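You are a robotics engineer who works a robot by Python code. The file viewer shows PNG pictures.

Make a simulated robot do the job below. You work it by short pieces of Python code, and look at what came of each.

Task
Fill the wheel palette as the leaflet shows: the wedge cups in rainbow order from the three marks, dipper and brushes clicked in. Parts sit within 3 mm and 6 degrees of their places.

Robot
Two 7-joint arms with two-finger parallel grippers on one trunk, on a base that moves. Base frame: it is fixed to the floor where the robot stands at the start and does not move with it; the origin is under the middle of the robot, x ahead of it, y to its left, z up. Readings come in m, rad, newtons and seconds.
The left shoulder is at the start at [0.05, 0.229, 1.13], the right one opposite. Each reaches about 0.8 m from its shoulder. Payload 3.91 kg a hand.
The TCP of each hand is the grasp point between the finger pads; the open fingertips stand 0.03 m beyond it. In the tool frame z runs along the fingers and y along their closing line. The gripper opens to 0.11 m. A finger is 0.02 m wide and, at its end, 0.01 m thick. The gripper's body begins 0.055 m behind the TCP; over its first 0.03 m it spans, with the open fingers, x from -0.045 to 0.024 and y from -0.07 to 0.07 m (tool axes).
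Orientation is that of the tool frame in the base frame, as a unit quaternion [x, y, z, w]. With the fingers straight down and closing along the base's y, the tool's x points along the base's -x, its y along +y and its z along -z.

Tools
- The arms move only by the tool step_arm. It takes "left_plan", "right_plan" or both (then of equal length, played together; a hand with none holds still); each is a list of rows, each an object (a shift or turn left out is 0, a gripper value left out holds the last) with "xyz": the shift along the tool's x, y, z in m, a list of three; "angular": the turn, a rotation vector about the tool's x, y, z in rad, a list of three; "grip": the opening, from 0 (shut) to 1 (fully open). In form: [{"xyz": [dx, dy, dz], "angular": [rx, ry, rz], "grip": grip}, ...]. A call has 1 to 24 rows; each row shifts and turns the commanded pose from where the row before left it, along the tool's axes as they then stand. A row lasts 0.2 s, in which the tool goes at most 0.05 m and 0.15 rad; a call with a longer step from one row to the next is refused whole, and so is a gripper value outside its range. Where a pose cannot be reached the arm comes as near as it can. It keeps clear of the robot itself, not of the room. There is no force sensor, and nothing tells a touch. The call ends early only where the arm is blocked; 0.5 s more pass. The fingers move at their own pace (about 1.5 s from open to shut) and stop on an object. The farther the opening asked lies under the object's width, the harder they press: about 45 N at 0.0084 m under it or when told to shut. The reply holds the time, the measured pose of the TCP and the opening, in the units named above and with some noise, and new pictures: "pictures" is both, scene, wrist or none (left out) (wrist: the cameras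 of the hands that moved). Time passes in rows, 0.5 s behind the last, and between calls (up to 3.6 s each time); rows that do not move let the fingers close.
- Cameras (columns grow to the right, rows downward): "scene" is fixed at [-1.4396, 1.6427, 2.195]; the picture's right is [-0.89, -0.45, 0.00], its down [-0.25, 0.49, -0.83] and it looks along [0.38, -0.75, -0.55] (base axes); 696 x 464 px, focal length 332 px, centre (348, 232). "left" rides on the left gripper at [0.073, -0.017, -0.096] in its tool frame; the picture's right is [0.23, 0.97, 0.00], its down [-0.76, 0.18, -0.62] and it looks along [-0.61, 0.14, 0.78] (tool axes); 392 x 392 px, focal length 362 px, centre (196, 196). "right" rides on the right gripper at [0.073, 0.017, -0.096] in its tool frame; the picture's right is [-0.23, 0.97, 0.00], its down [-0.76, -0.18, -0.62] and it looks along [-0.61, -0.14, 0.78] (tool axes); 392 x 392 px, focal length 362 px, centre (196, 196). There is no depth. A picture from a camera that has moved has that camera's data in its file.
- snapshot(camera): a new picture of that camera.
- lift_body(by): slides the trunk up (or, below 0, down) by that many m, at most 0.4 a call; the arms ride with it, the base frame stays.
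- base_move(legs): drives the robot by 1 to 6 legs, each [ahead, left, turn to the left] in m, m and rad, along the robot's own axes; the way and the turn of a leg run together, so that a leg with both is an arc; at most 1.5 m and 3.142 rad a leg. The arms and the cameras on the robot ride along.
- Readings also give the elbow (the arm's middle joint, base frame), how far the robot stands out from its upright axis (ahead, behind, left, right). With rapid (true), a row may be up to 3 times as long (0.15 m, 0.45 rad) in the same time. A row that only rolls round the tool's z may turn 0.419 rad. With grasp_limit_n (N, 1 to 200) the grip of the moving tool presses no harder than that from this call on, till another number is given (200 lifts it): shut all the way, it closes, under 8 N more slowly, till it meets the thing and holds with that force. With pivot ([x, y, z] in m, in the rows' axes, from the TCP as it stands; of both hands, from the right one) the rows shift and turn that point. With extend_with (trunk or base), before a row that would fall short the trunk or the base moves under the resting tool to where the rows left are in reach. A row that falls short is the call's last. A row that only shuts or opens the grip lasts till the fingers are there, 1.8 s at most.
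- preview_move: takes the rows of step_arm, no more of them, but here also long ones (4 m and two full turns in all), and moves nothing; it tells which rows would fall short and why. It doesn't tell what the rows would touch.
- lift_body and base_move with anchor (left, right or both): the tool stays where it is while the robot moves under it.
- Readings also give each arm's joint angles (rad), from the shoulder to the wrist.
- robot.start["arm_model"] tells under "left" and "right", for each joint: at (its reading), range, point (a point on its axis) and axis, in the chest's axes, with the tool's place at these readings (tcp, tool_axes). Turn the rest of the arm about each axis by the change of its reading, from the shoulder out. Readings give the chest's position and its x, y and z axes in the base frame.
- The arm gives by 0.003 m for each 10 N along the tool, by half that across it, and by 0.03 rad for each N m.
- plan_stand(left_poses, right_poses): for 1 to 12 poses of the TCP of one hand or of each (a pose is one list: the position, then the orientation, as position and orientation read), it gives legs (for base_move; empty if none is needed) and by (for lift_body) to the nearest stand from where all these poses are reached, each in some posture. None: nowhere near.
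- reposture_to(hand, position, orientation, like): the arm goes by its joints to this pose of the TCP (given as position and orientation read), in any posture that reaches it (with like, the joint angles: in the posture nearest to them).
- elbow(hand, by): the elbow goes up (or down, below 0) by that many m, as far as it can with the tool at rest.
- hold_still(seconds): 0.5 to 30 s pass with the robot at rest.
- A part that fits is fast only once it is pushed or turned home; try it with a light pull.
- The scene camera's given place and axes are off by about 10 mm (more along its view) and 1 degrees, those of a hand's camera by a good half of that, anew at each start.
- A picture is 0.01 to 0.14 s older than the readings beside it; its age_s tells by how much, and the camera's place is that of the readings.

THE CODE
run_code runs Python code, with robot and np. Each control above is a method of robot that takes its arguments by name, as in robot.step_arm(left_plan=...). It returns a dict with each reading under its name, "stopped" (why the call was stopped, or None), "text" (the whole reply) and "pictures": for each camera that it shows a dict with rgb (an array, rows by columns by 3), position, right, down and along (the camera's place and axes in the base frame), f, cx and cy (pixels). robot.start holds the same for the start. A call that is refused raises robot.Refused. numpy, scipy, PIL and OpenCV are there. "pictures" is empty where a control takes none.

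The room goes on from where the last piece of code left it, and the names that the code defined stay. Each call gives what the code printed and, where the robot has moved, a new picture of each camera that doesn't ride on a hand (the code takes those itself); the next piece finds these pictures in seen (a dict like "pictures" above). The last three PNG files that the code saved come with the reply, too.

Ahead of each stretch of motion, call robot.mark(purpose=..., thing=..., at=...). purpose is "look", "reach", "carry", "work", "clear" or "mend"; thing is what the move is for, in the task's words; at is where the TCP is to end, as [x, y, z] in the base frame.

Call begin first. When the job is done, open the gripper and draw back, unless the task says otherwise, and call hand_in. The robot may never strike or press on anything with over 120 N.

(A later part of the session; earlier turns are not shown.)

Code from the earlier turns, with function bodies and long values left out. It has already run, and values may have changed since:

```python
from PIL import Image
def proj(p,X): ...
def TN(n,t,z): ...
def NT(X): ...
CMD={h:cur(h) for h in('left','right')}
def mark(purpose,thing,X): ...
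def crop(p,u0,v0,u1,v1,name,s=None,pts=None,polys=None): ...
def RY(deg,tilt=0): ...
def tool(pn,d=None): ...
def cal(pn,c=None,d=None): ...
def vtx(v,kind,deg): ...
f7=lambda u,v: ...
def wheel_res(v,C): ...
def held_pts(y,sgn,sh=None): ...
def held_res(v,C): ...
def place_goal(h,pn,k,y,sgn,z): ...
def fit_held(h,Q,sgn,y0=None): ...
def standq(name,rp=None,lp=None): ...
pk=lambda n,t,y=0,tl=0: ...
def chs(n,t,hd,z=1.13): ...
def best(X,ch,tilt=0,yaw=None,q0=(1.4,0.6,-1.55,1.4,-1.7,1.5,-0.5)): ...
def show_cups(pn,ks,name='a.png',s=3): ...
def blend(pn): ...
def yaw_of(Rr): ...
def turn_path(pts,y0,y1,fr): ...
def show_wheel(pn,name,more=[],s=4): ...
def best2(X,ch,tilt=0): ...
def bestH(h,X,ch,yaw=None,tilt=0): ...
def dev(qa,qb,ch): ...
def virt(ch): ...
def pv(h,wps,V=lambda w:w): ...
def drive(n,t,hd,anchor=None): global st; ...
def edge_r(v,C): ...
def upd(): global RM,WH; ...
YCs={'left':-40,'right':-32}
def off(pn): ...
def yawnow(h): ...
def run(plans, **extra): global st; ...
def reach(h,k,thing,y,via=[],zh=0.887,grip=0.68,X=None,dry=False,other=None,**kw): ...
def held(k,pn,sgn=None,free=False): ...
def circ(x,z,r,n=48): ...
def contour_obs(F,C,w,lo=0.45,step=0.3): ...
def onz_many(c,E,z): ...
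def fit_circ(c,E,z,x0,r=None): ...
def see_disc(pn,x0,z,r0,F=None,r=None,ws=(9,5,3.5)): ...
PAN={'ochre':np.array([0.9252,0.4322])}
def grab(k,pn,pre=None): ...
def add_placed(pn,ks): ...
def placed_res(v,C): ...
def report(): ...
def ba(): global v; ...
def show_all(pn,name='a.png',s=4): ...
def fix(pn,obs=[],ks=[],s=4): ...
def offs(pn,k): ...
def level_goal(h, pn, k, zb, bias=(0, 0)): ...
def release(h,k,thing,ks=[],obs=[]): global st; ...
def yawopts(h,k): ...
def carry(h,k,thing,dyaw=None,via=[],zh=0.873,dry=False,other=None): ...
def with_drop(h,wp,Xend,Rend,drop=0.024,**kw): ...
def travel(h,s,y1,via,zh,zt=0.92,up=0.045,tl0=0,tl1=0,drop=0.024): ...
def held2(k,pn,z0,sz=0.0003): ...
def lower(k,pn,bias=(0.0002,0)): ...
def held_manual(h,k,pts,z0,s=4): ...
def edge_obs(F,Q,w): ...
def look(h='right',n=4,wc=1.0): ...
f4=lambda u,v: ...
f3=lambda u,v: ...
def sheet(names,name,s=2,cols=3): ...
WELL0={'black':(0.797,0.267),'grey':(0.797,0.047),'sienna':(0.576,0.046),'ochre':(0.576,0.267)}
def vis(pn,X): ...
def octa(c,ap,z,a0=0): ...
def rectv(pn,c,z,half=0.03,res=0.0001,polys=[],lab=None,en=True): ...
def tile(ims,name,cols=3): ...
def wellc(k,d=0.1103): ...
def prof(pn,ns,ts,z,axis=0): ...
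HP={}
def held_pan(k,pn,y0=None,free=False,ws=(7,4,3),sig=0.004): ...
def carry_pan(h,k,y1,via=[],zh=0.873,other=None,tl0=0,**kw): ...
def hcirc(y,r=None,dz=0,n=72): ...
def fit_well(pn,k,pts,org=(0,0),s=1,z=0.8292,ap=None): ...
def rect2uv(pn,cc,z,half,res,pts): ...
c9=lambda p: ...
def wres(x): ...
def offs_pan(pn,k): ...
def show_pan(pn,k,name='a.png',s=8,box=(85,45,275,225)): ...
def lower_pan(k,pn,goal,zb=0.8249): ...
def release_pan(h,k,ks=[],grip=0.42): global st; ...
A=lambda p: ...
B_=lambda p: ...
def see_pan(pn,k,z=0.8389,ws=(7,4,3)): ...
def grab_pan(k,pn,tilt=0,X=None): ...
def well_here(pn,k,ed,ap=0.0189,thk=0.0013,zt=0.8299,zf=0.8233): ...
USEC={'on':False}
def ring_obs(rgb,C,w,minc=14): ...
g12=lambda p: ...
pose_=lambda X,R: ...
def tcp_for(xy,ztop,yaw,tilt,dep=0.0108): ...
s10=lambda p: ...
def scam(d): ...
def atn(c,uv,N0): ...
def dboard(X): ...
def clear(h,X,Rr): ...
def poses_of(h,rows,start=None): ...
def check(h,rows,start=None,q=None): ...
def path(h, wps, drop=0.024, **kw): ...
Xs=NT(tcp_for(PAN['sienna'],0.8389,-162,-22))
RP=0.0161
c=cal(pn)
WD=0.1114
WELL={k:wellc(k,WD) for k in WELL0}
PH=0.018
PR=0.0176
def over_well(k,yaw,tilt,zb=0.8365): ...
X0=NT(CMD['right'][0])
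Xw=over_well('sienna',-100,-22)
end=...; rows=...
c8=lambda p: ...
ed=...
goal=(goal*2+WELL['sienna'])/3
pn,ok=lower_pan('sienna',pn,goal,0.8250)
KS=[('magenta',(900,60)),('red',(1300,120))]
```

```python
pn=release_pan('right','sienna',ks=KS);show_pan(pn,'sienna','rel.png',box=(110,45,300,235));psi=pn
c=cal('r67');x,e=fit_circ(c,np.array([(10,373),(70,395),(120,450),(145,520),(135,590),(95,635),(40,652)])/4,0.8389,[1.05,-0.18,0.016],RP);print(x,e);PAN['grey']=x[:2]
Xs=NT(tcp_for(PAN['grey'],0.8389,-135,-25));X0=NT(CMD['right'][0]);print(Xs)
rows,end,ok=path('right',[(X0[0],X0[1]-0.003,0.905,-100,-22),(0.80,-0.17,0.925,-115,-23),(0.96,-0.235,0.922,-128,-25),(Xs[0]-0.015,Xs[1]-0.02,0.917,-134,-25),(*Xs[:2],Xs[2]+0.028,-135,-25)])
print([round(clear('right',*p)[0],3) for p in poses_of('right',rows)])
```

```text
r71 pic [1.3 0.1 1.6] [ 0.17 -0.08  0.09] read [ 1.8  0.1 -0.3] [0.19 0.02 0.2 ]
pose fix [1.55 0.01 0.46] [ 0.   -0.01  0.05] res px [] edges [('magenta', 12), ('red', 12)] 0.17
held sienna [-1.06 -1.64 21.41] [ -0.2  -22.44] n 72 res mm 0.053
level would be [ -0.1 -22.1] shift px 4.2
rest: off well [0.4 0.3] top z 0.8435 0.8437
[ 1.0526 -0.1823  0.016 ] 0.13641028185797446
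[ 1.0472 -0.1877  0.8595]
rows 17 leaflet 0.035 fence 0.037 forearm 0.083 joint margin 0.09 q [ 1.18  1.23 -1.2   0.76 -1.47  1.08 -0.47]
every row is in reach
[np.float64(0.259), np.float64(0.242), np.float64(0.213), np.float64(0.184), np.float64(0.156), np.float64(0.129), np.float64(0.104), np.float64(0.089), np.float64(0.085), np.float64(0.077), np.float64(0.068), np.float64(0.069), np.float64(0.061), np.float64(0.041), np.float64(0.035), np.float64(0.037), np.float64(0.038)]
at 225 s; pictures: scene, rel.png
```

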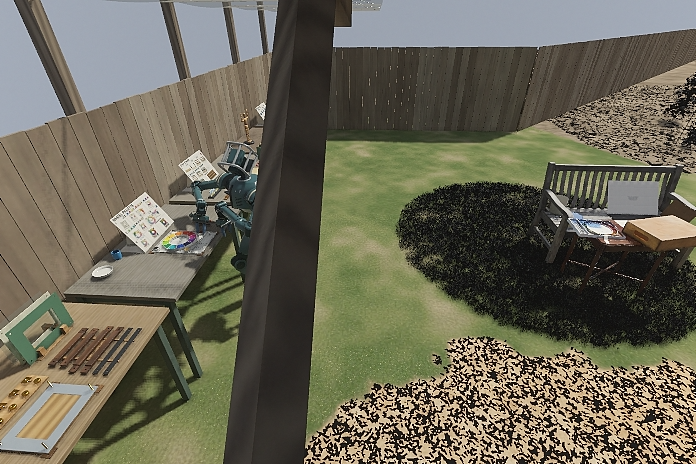

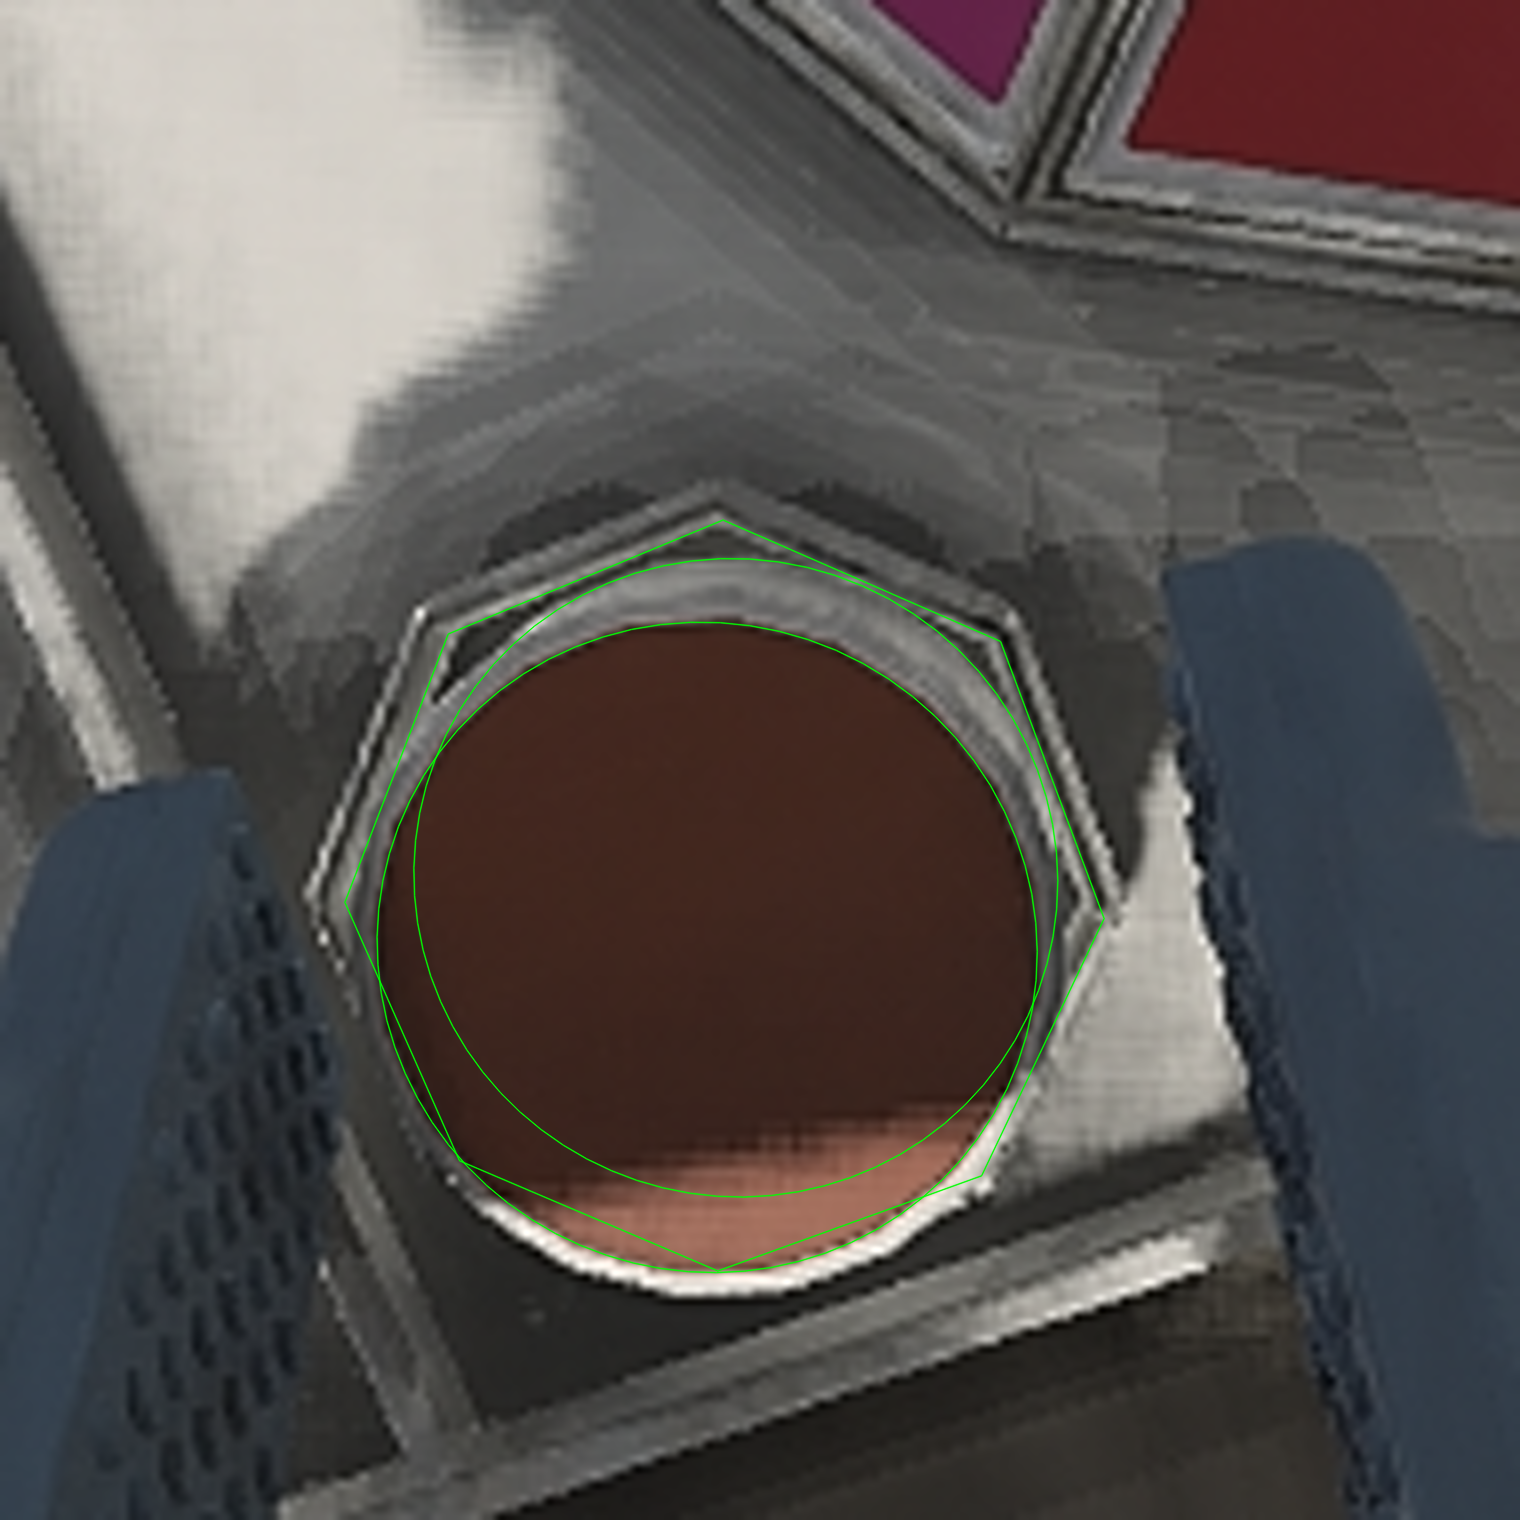

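```python
rows[2]['grip']=0.53
mark('reach','grey round pan',TN(*Xs));run({'right':(rows,end)});YCs['right']=-135
pn=look('right',n=6);USEC['on']=False;RP=0.01625
see_pan(pn,'grey',ws=(7,4,3));c=cal(pn);crop(c,0,0,392,300,'a.png',4,polys=[proj(c,circ(PAN['grey'],0.8389,RP))])
crop(robot.snapshot(camera='scene')['pictures']['scene'],100,150,260,270,'b.png',8)
```

```text
right NT [ 1.049  -0.1879  0.889 ] err [1.7464 0.5105 1.4846] rot err [ 0.19 -0.2  -0.  ] w 0.0586 j [1.166, 1.222, -1.189, 0.747, -1.464, 1.073, -0.48] elb [ 0.7085 -0.3319  1.0935]
t 229.3 stopped None chest z 1.1346
r72 pic [0.  0.7 3. ] [ 0.03 -0.16  0.11] read [ 1.8 -0.2  1.5] [ 0.1  -0.26 -0.  ]
grey [ 1.052  -0.1811] moved [-0.5  1.1] n 72 res mm 0.05 free r 0.01625
at 229 s; pictures: scene, a.png, b.png
```

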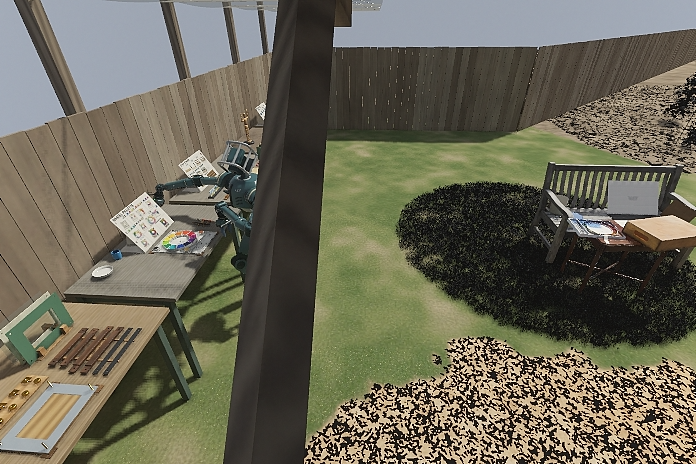

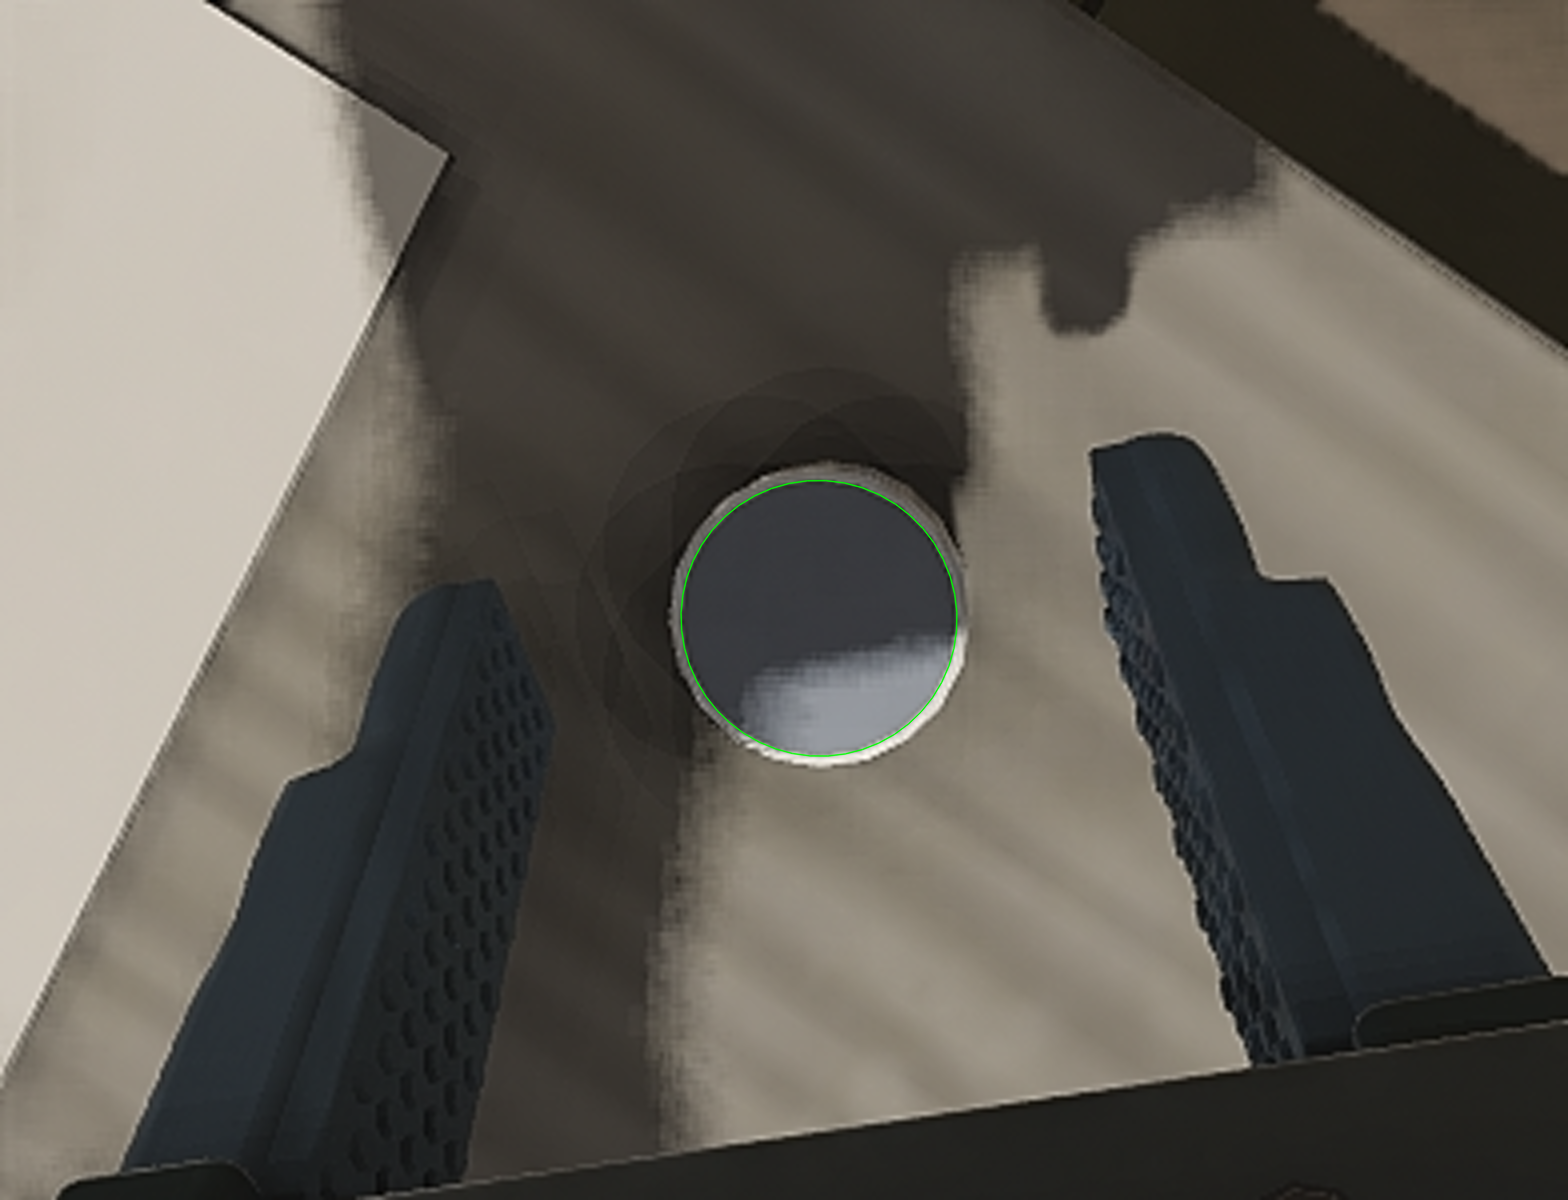

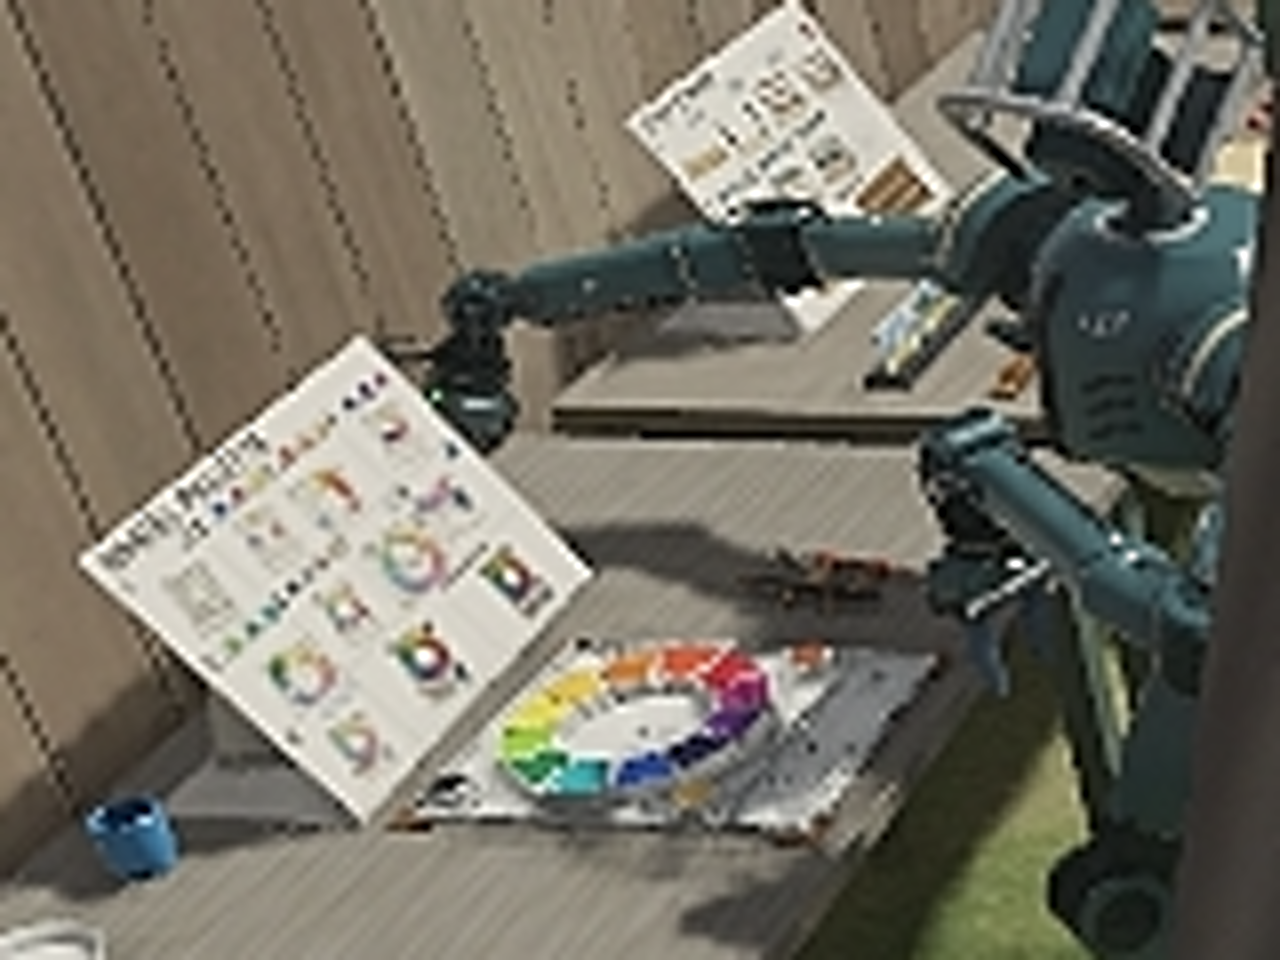

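```python
pn=grab_pan('grey',pn,-25,tcp_for(PAN['grey'],0.8389,yawnow('right'),-25))
X0=NT(CMD['right'][0]);Xw=over_well('grey',-105,-25);print(Xw)
rows,end,ok=path('right',[(X0[0]-0.003,X0[1]-0.006,0.89,-135,-25),(0.98,-0.23,0.91,-130,-25),(0.83,-0.2,0.92,-120,-25),(Xw[0],Xw[1]-0.03,0.912,-107,-25),(*Xw,-105,-25)],drop=0.03)
cl=[round(clear('right',*p)[0],3) for p in poses_of('right',rows)];print(cl)
if ok and min(cl)>0.03:
    mark('carry','grey round pan',TN(*Xw[:2],0.8635));run({'right':(rows,end)});YCs['right']=-105
    pn=look('right',n=6);held_pan('grey',pn);print('shift',np.abs(HP['grey']['g']['Q']-HP['grey']['Q']).max().round(1));show_pan(pn,'grey',box=(110,45,300,235));show_all(pn,'b.png')
```

```text
right NT [ 1.0469 -0.1874  0.8594] err [ 0.5857 -0.7343 -0.1154] rot err [0.04 0.24 0.04] w 0.0347 j [1.107, 1.18, -1.183, 0.684, -1.426, 1.028, -0.525] elb [ 0.7057 -0.3242  1.0813]
t 231.7 stopped None chest z 1.1346
r73 pic [ 0.  -1.2 -1. ] [0.13 0.36 0.05] read [ 0.3 -0.9 -0.1] [0.13 0.2  0.04]
held grey [-1.46 -0.08 21.44] [ -0.   -24.97] n 66 res mm 0.098
[0.7967 0.0377 0.8745]
rows 16 leaflet 0.041 fence 0.043 forearm 0.088 joint margin 0.56 q [ 1.01  1.19 -1.15  1.75 -1.82  1.07  0.09]
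every row is in reach
[np.float64(0.041), np.float64(0.047), np.float64(0.067), np.float64(0.066), np.float64(0.073), np.float64(0.091), np.float64(0.083), np.float64(0.058), np.float64(0.051), np.float64(0.054), np.float64(0.057), np.float64(0.058), np.float64(0.054), np.float64(0.048), np.float64(0.044), np.float64(0.042)]
right NT [0.7969 0.0382 0.8737] err [-0.0588  0.5293 -0.8497] rot err [-0.28  0.11 -0.08] w 0.0347 j [0.998, 1.182, -1.141, 1.744, -1.829, 1.068, 0.089] elb [ 0.7025 -0.3288  1.0722]
t 235.3 stopped None chest z 1.1363
r74 pic [-1.7 -0.3 -1. ] [-0.17  0.17 -0.03] read [ 0.2  0.5 -0.8] [-0.22  0.21 -0.08]
held grey [-1.1  -0.   20.94] [  0.   -24.86] n 71 res mm 0.158
shift 0.2
at 235 s; pictures: scene, a.png, b.png
```

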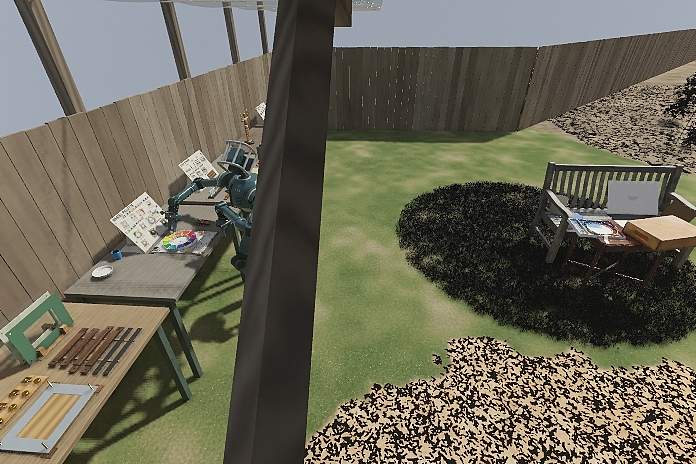

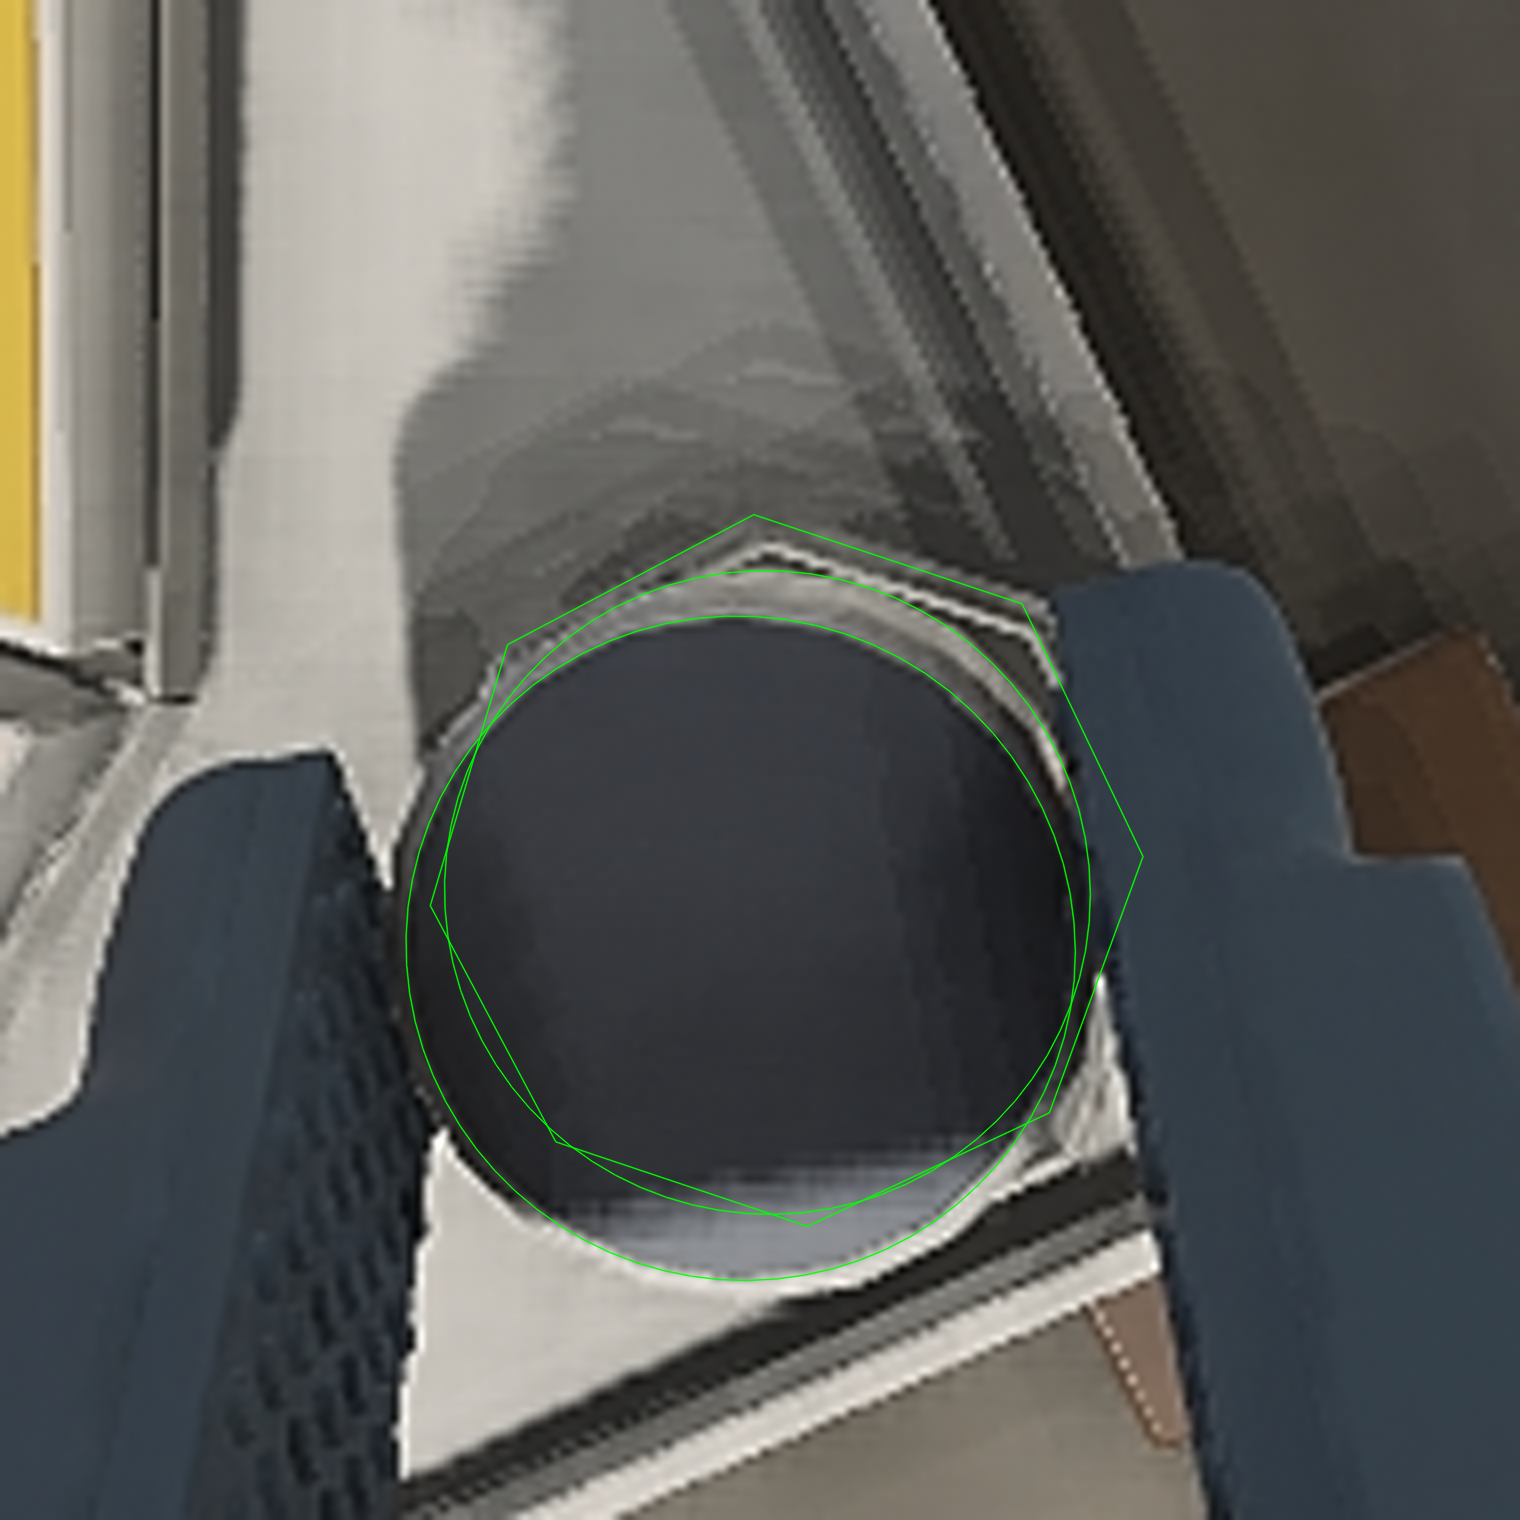

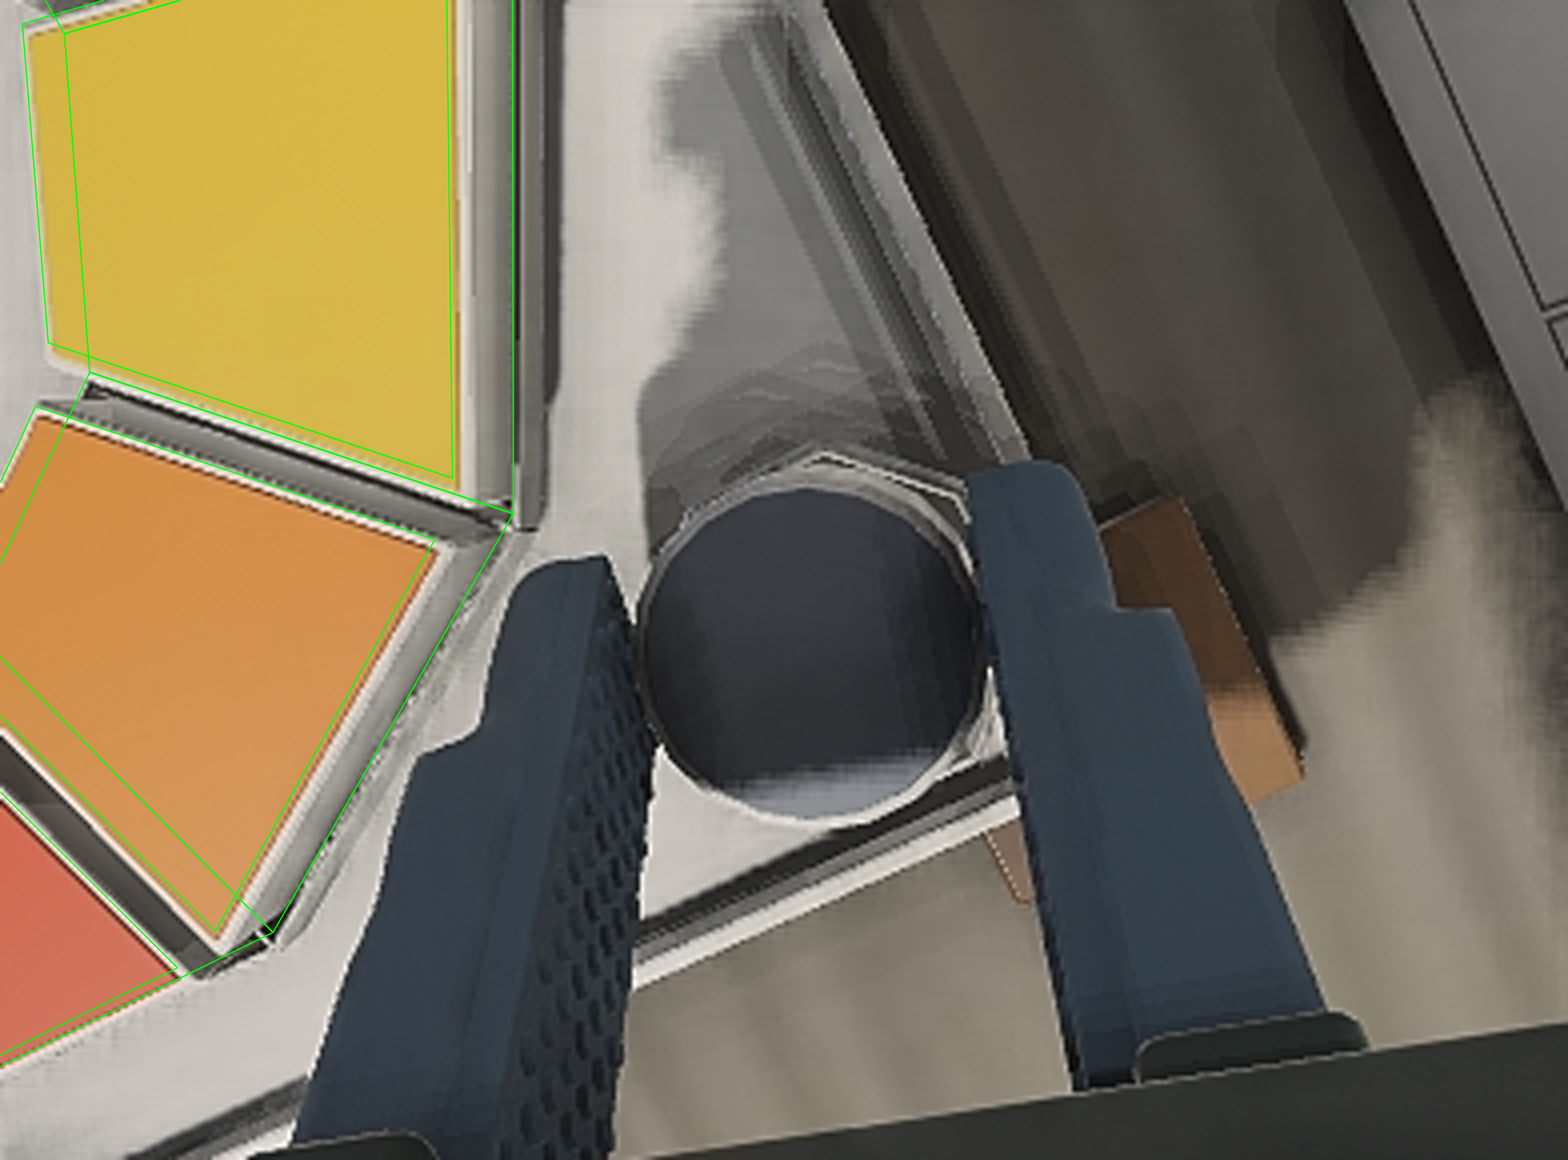

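```python
fix(pn,ks=[('amber',(250,200)),('orange',(180,650))]);offs_pan(pn,'grey')
ed=[(90,'i','t',[(800,549),(1000,618)]),(135,'i','t',[(660,595),(745,551)]),(45,'i','t',[(1038,640),(1057,675)]),(90,'o','t',[(900,556),(1030,600)]),(45,'o','t',[(1046,610),(1055,630)]),(135,'o','t',[(570,617),(510,650)]),(180,'o','t',[(495,665),(484,700)])]
goal=well_here(pn,'grey',ed);show_pan(pn,'grey',box=(150,95,270,215),s=12)
```

```text
pose fix [-0.03  1.52 -0.89] [ 0.04 -0.03  0.23] res px [] edges [('amber', 18), ('orange', 24)] 0.25
bottom off well mm [-0.54  1.65] z 0.8355 0.8356
well shift mm [ 4.68 -5.57] res [ 4.18 -4.05  0.8  -2.93  0.04 -1.41  0.08 -5.21  0.39 -0.46  3.89  6.55 -6.69 -5.23]
at 235 s; pictures: a.png
```

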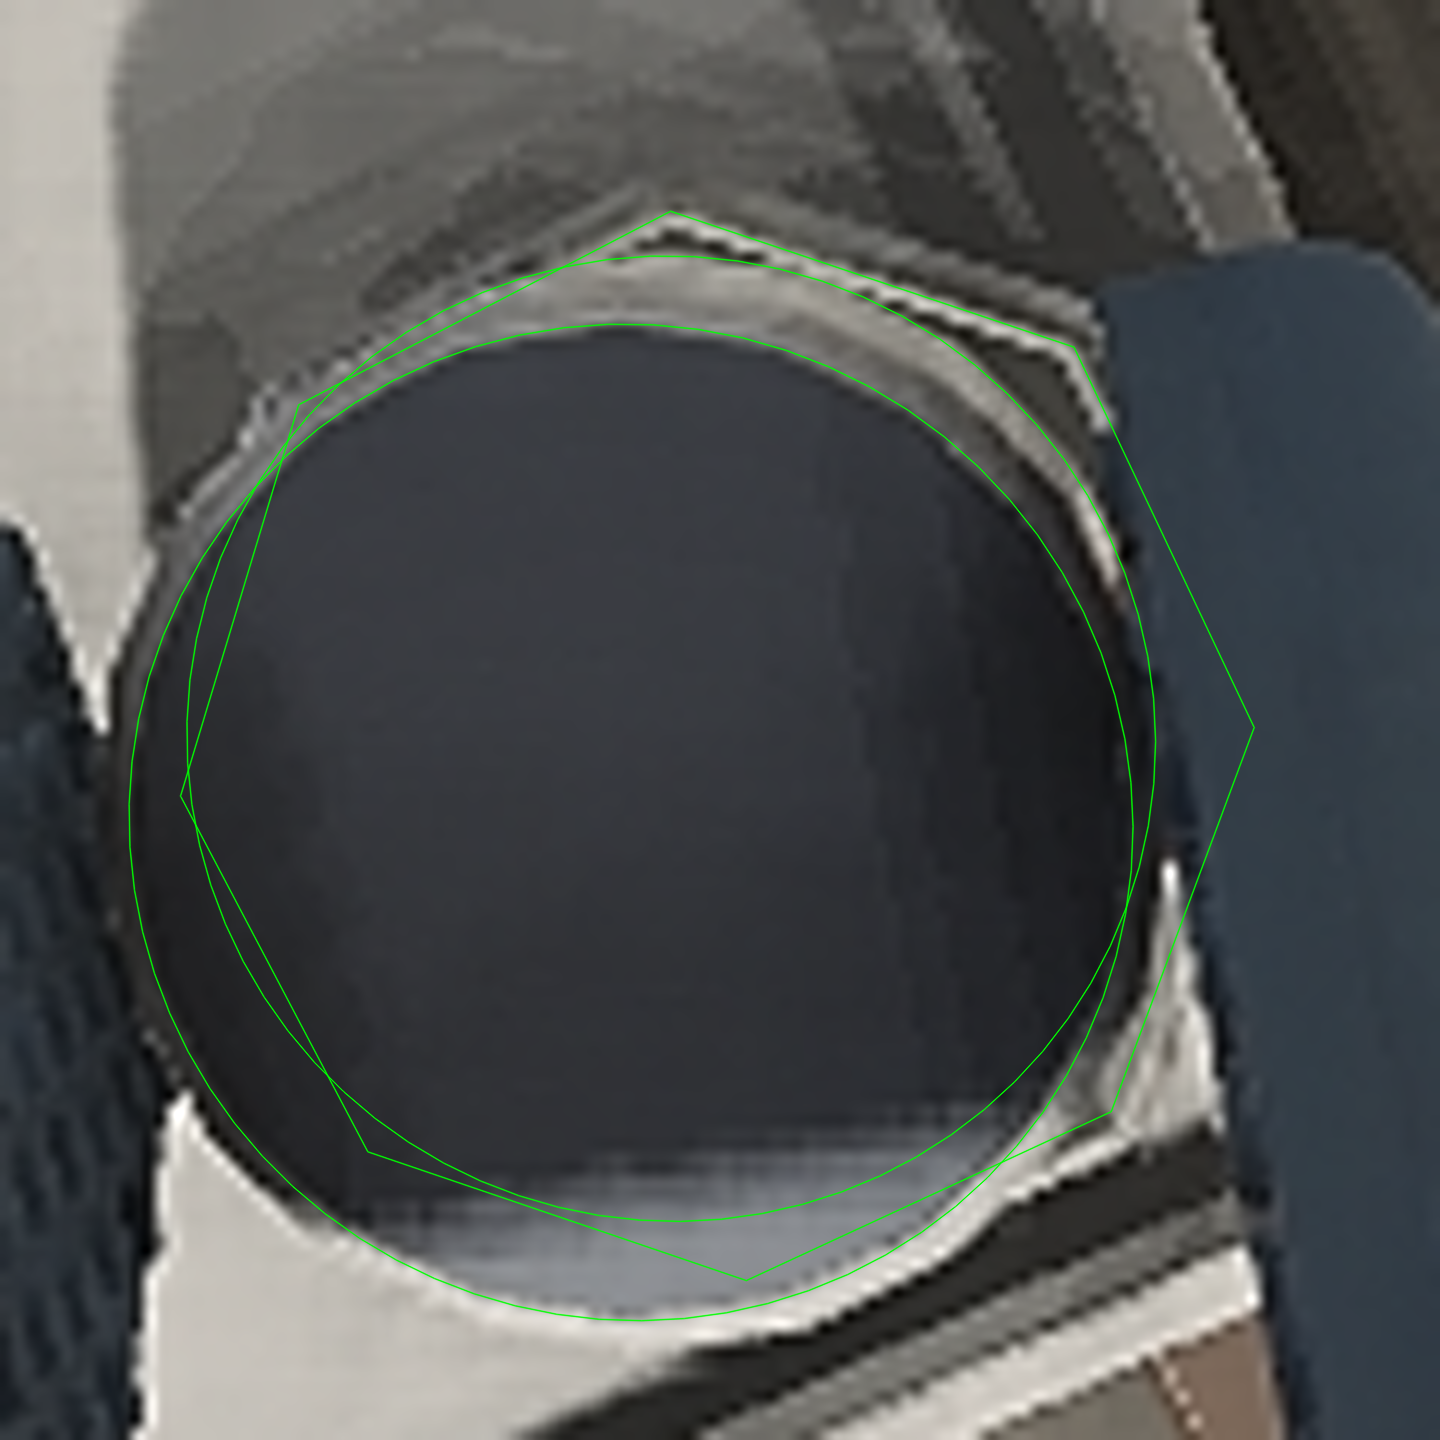

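```python
pn,ok=lower_pan('grey',pn,WELL['grey']+[0,-0.0001],0.8248)
KS=[('amber',(230,200)),('orange',(150,680))];fix(pn,ks=KS);offs_pan(pn,'grey');show_pan(pn,'grey',box=(110,45,300,235));print(ok)
Xp,Rt=tool(pn);zb=(hcirc(HP['grey']['y'],PR,PH)@Rt.T+Xp)[:,2].max()
if ok and zb<0.8272:pn=release_pan('right','grey',ks=KS);show_pan(pn,'grey','rel.png',box=(110,45,300,235))
```

```text
move [  0.5  -1.8 -10.8]
right NT [0.7971 0.0366 0.8632] err [0.0815 0.661  0.0425] rot err [-0.09  0.1  -0.07] w 0.0347 j [0.977, 1.182, -1.148, 1.737, -1.838, 1.042, 0.082] elb [ 0.702  -0.3317  1.0674]
t 236.2 stopped None chest z 1.1363
r75 pic [-0.9  1.3  1.4] [-0.16  0.17 -0.11] read [0.3 0.6 0. ] [-0.04  0.13 -0.07]
held grey [-1.19 -0.03 21.  ] [  0.  -23.5] n 72 res mm 0.103
slip px 0.2
pose fix [-0.23  0.31  0.95] [ 0.04 -0.01  0.16] res px [] edges [('amber', 12), ('orange', 18)] 0.26
bottom off well mm [-0.23 -0.52] z 0.8264 0.8273
True
at 236 s; pictures: scene, a.png
```

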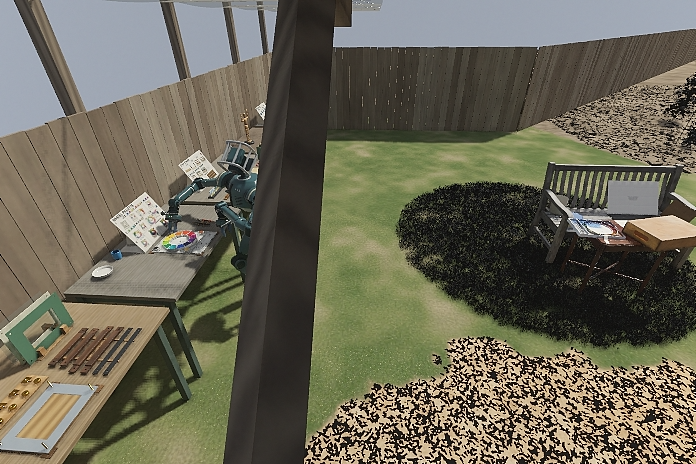

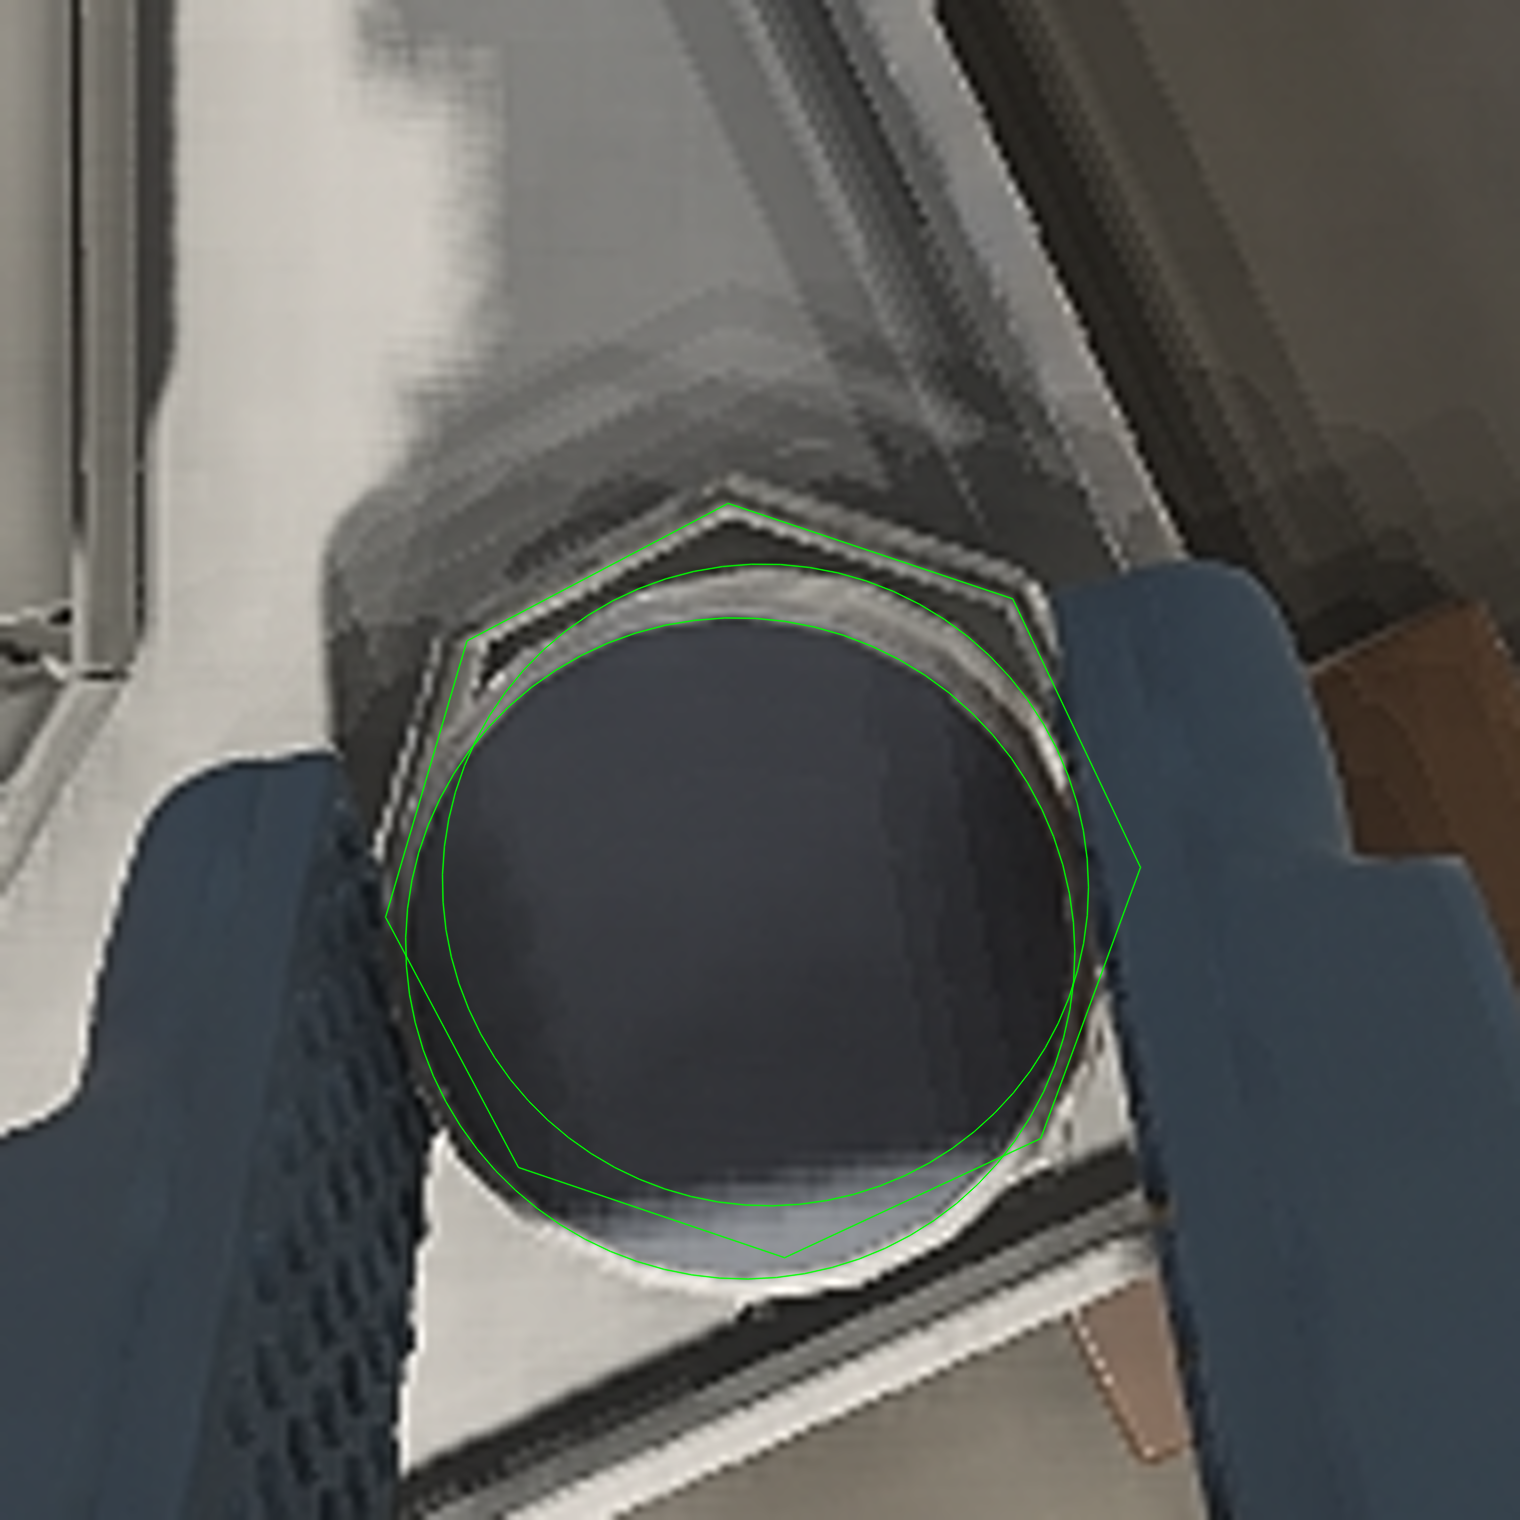

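```python
pn=release_pan('right','grey',ks=KS);show_pan(pn,'grey','rel.png',box=(110,45,300,235))
c=cal('r2');crop(c,30,0,392,180,'a.png',4)
Image.fromarray(np.array(Image.open('a.png'))[::-1,::-1]).save('a.png')
```

```text
r76 pic [-1.5  1.5  0.1] [-0.04  0.11  0.04] read [-0.2  1.1 -0.9] [-0.05  0.09  0.09]
pose fix [-1.24  0.49  0.31] [ 0.04 -0.01  0.13] res px [] edges [('amber', 12), ('orange', 18)] 0.23
held grey [-0.93  1.23 21.01] [  1.91 -23.17] n 72 res mm 0.091
level would be [ -0.1 -25. ] shift px 3.3
rest: off well [-0.3 -0.7] top z 0.8431 0.8446
at 237 s; pictures: scene, rel.png, a.png
```

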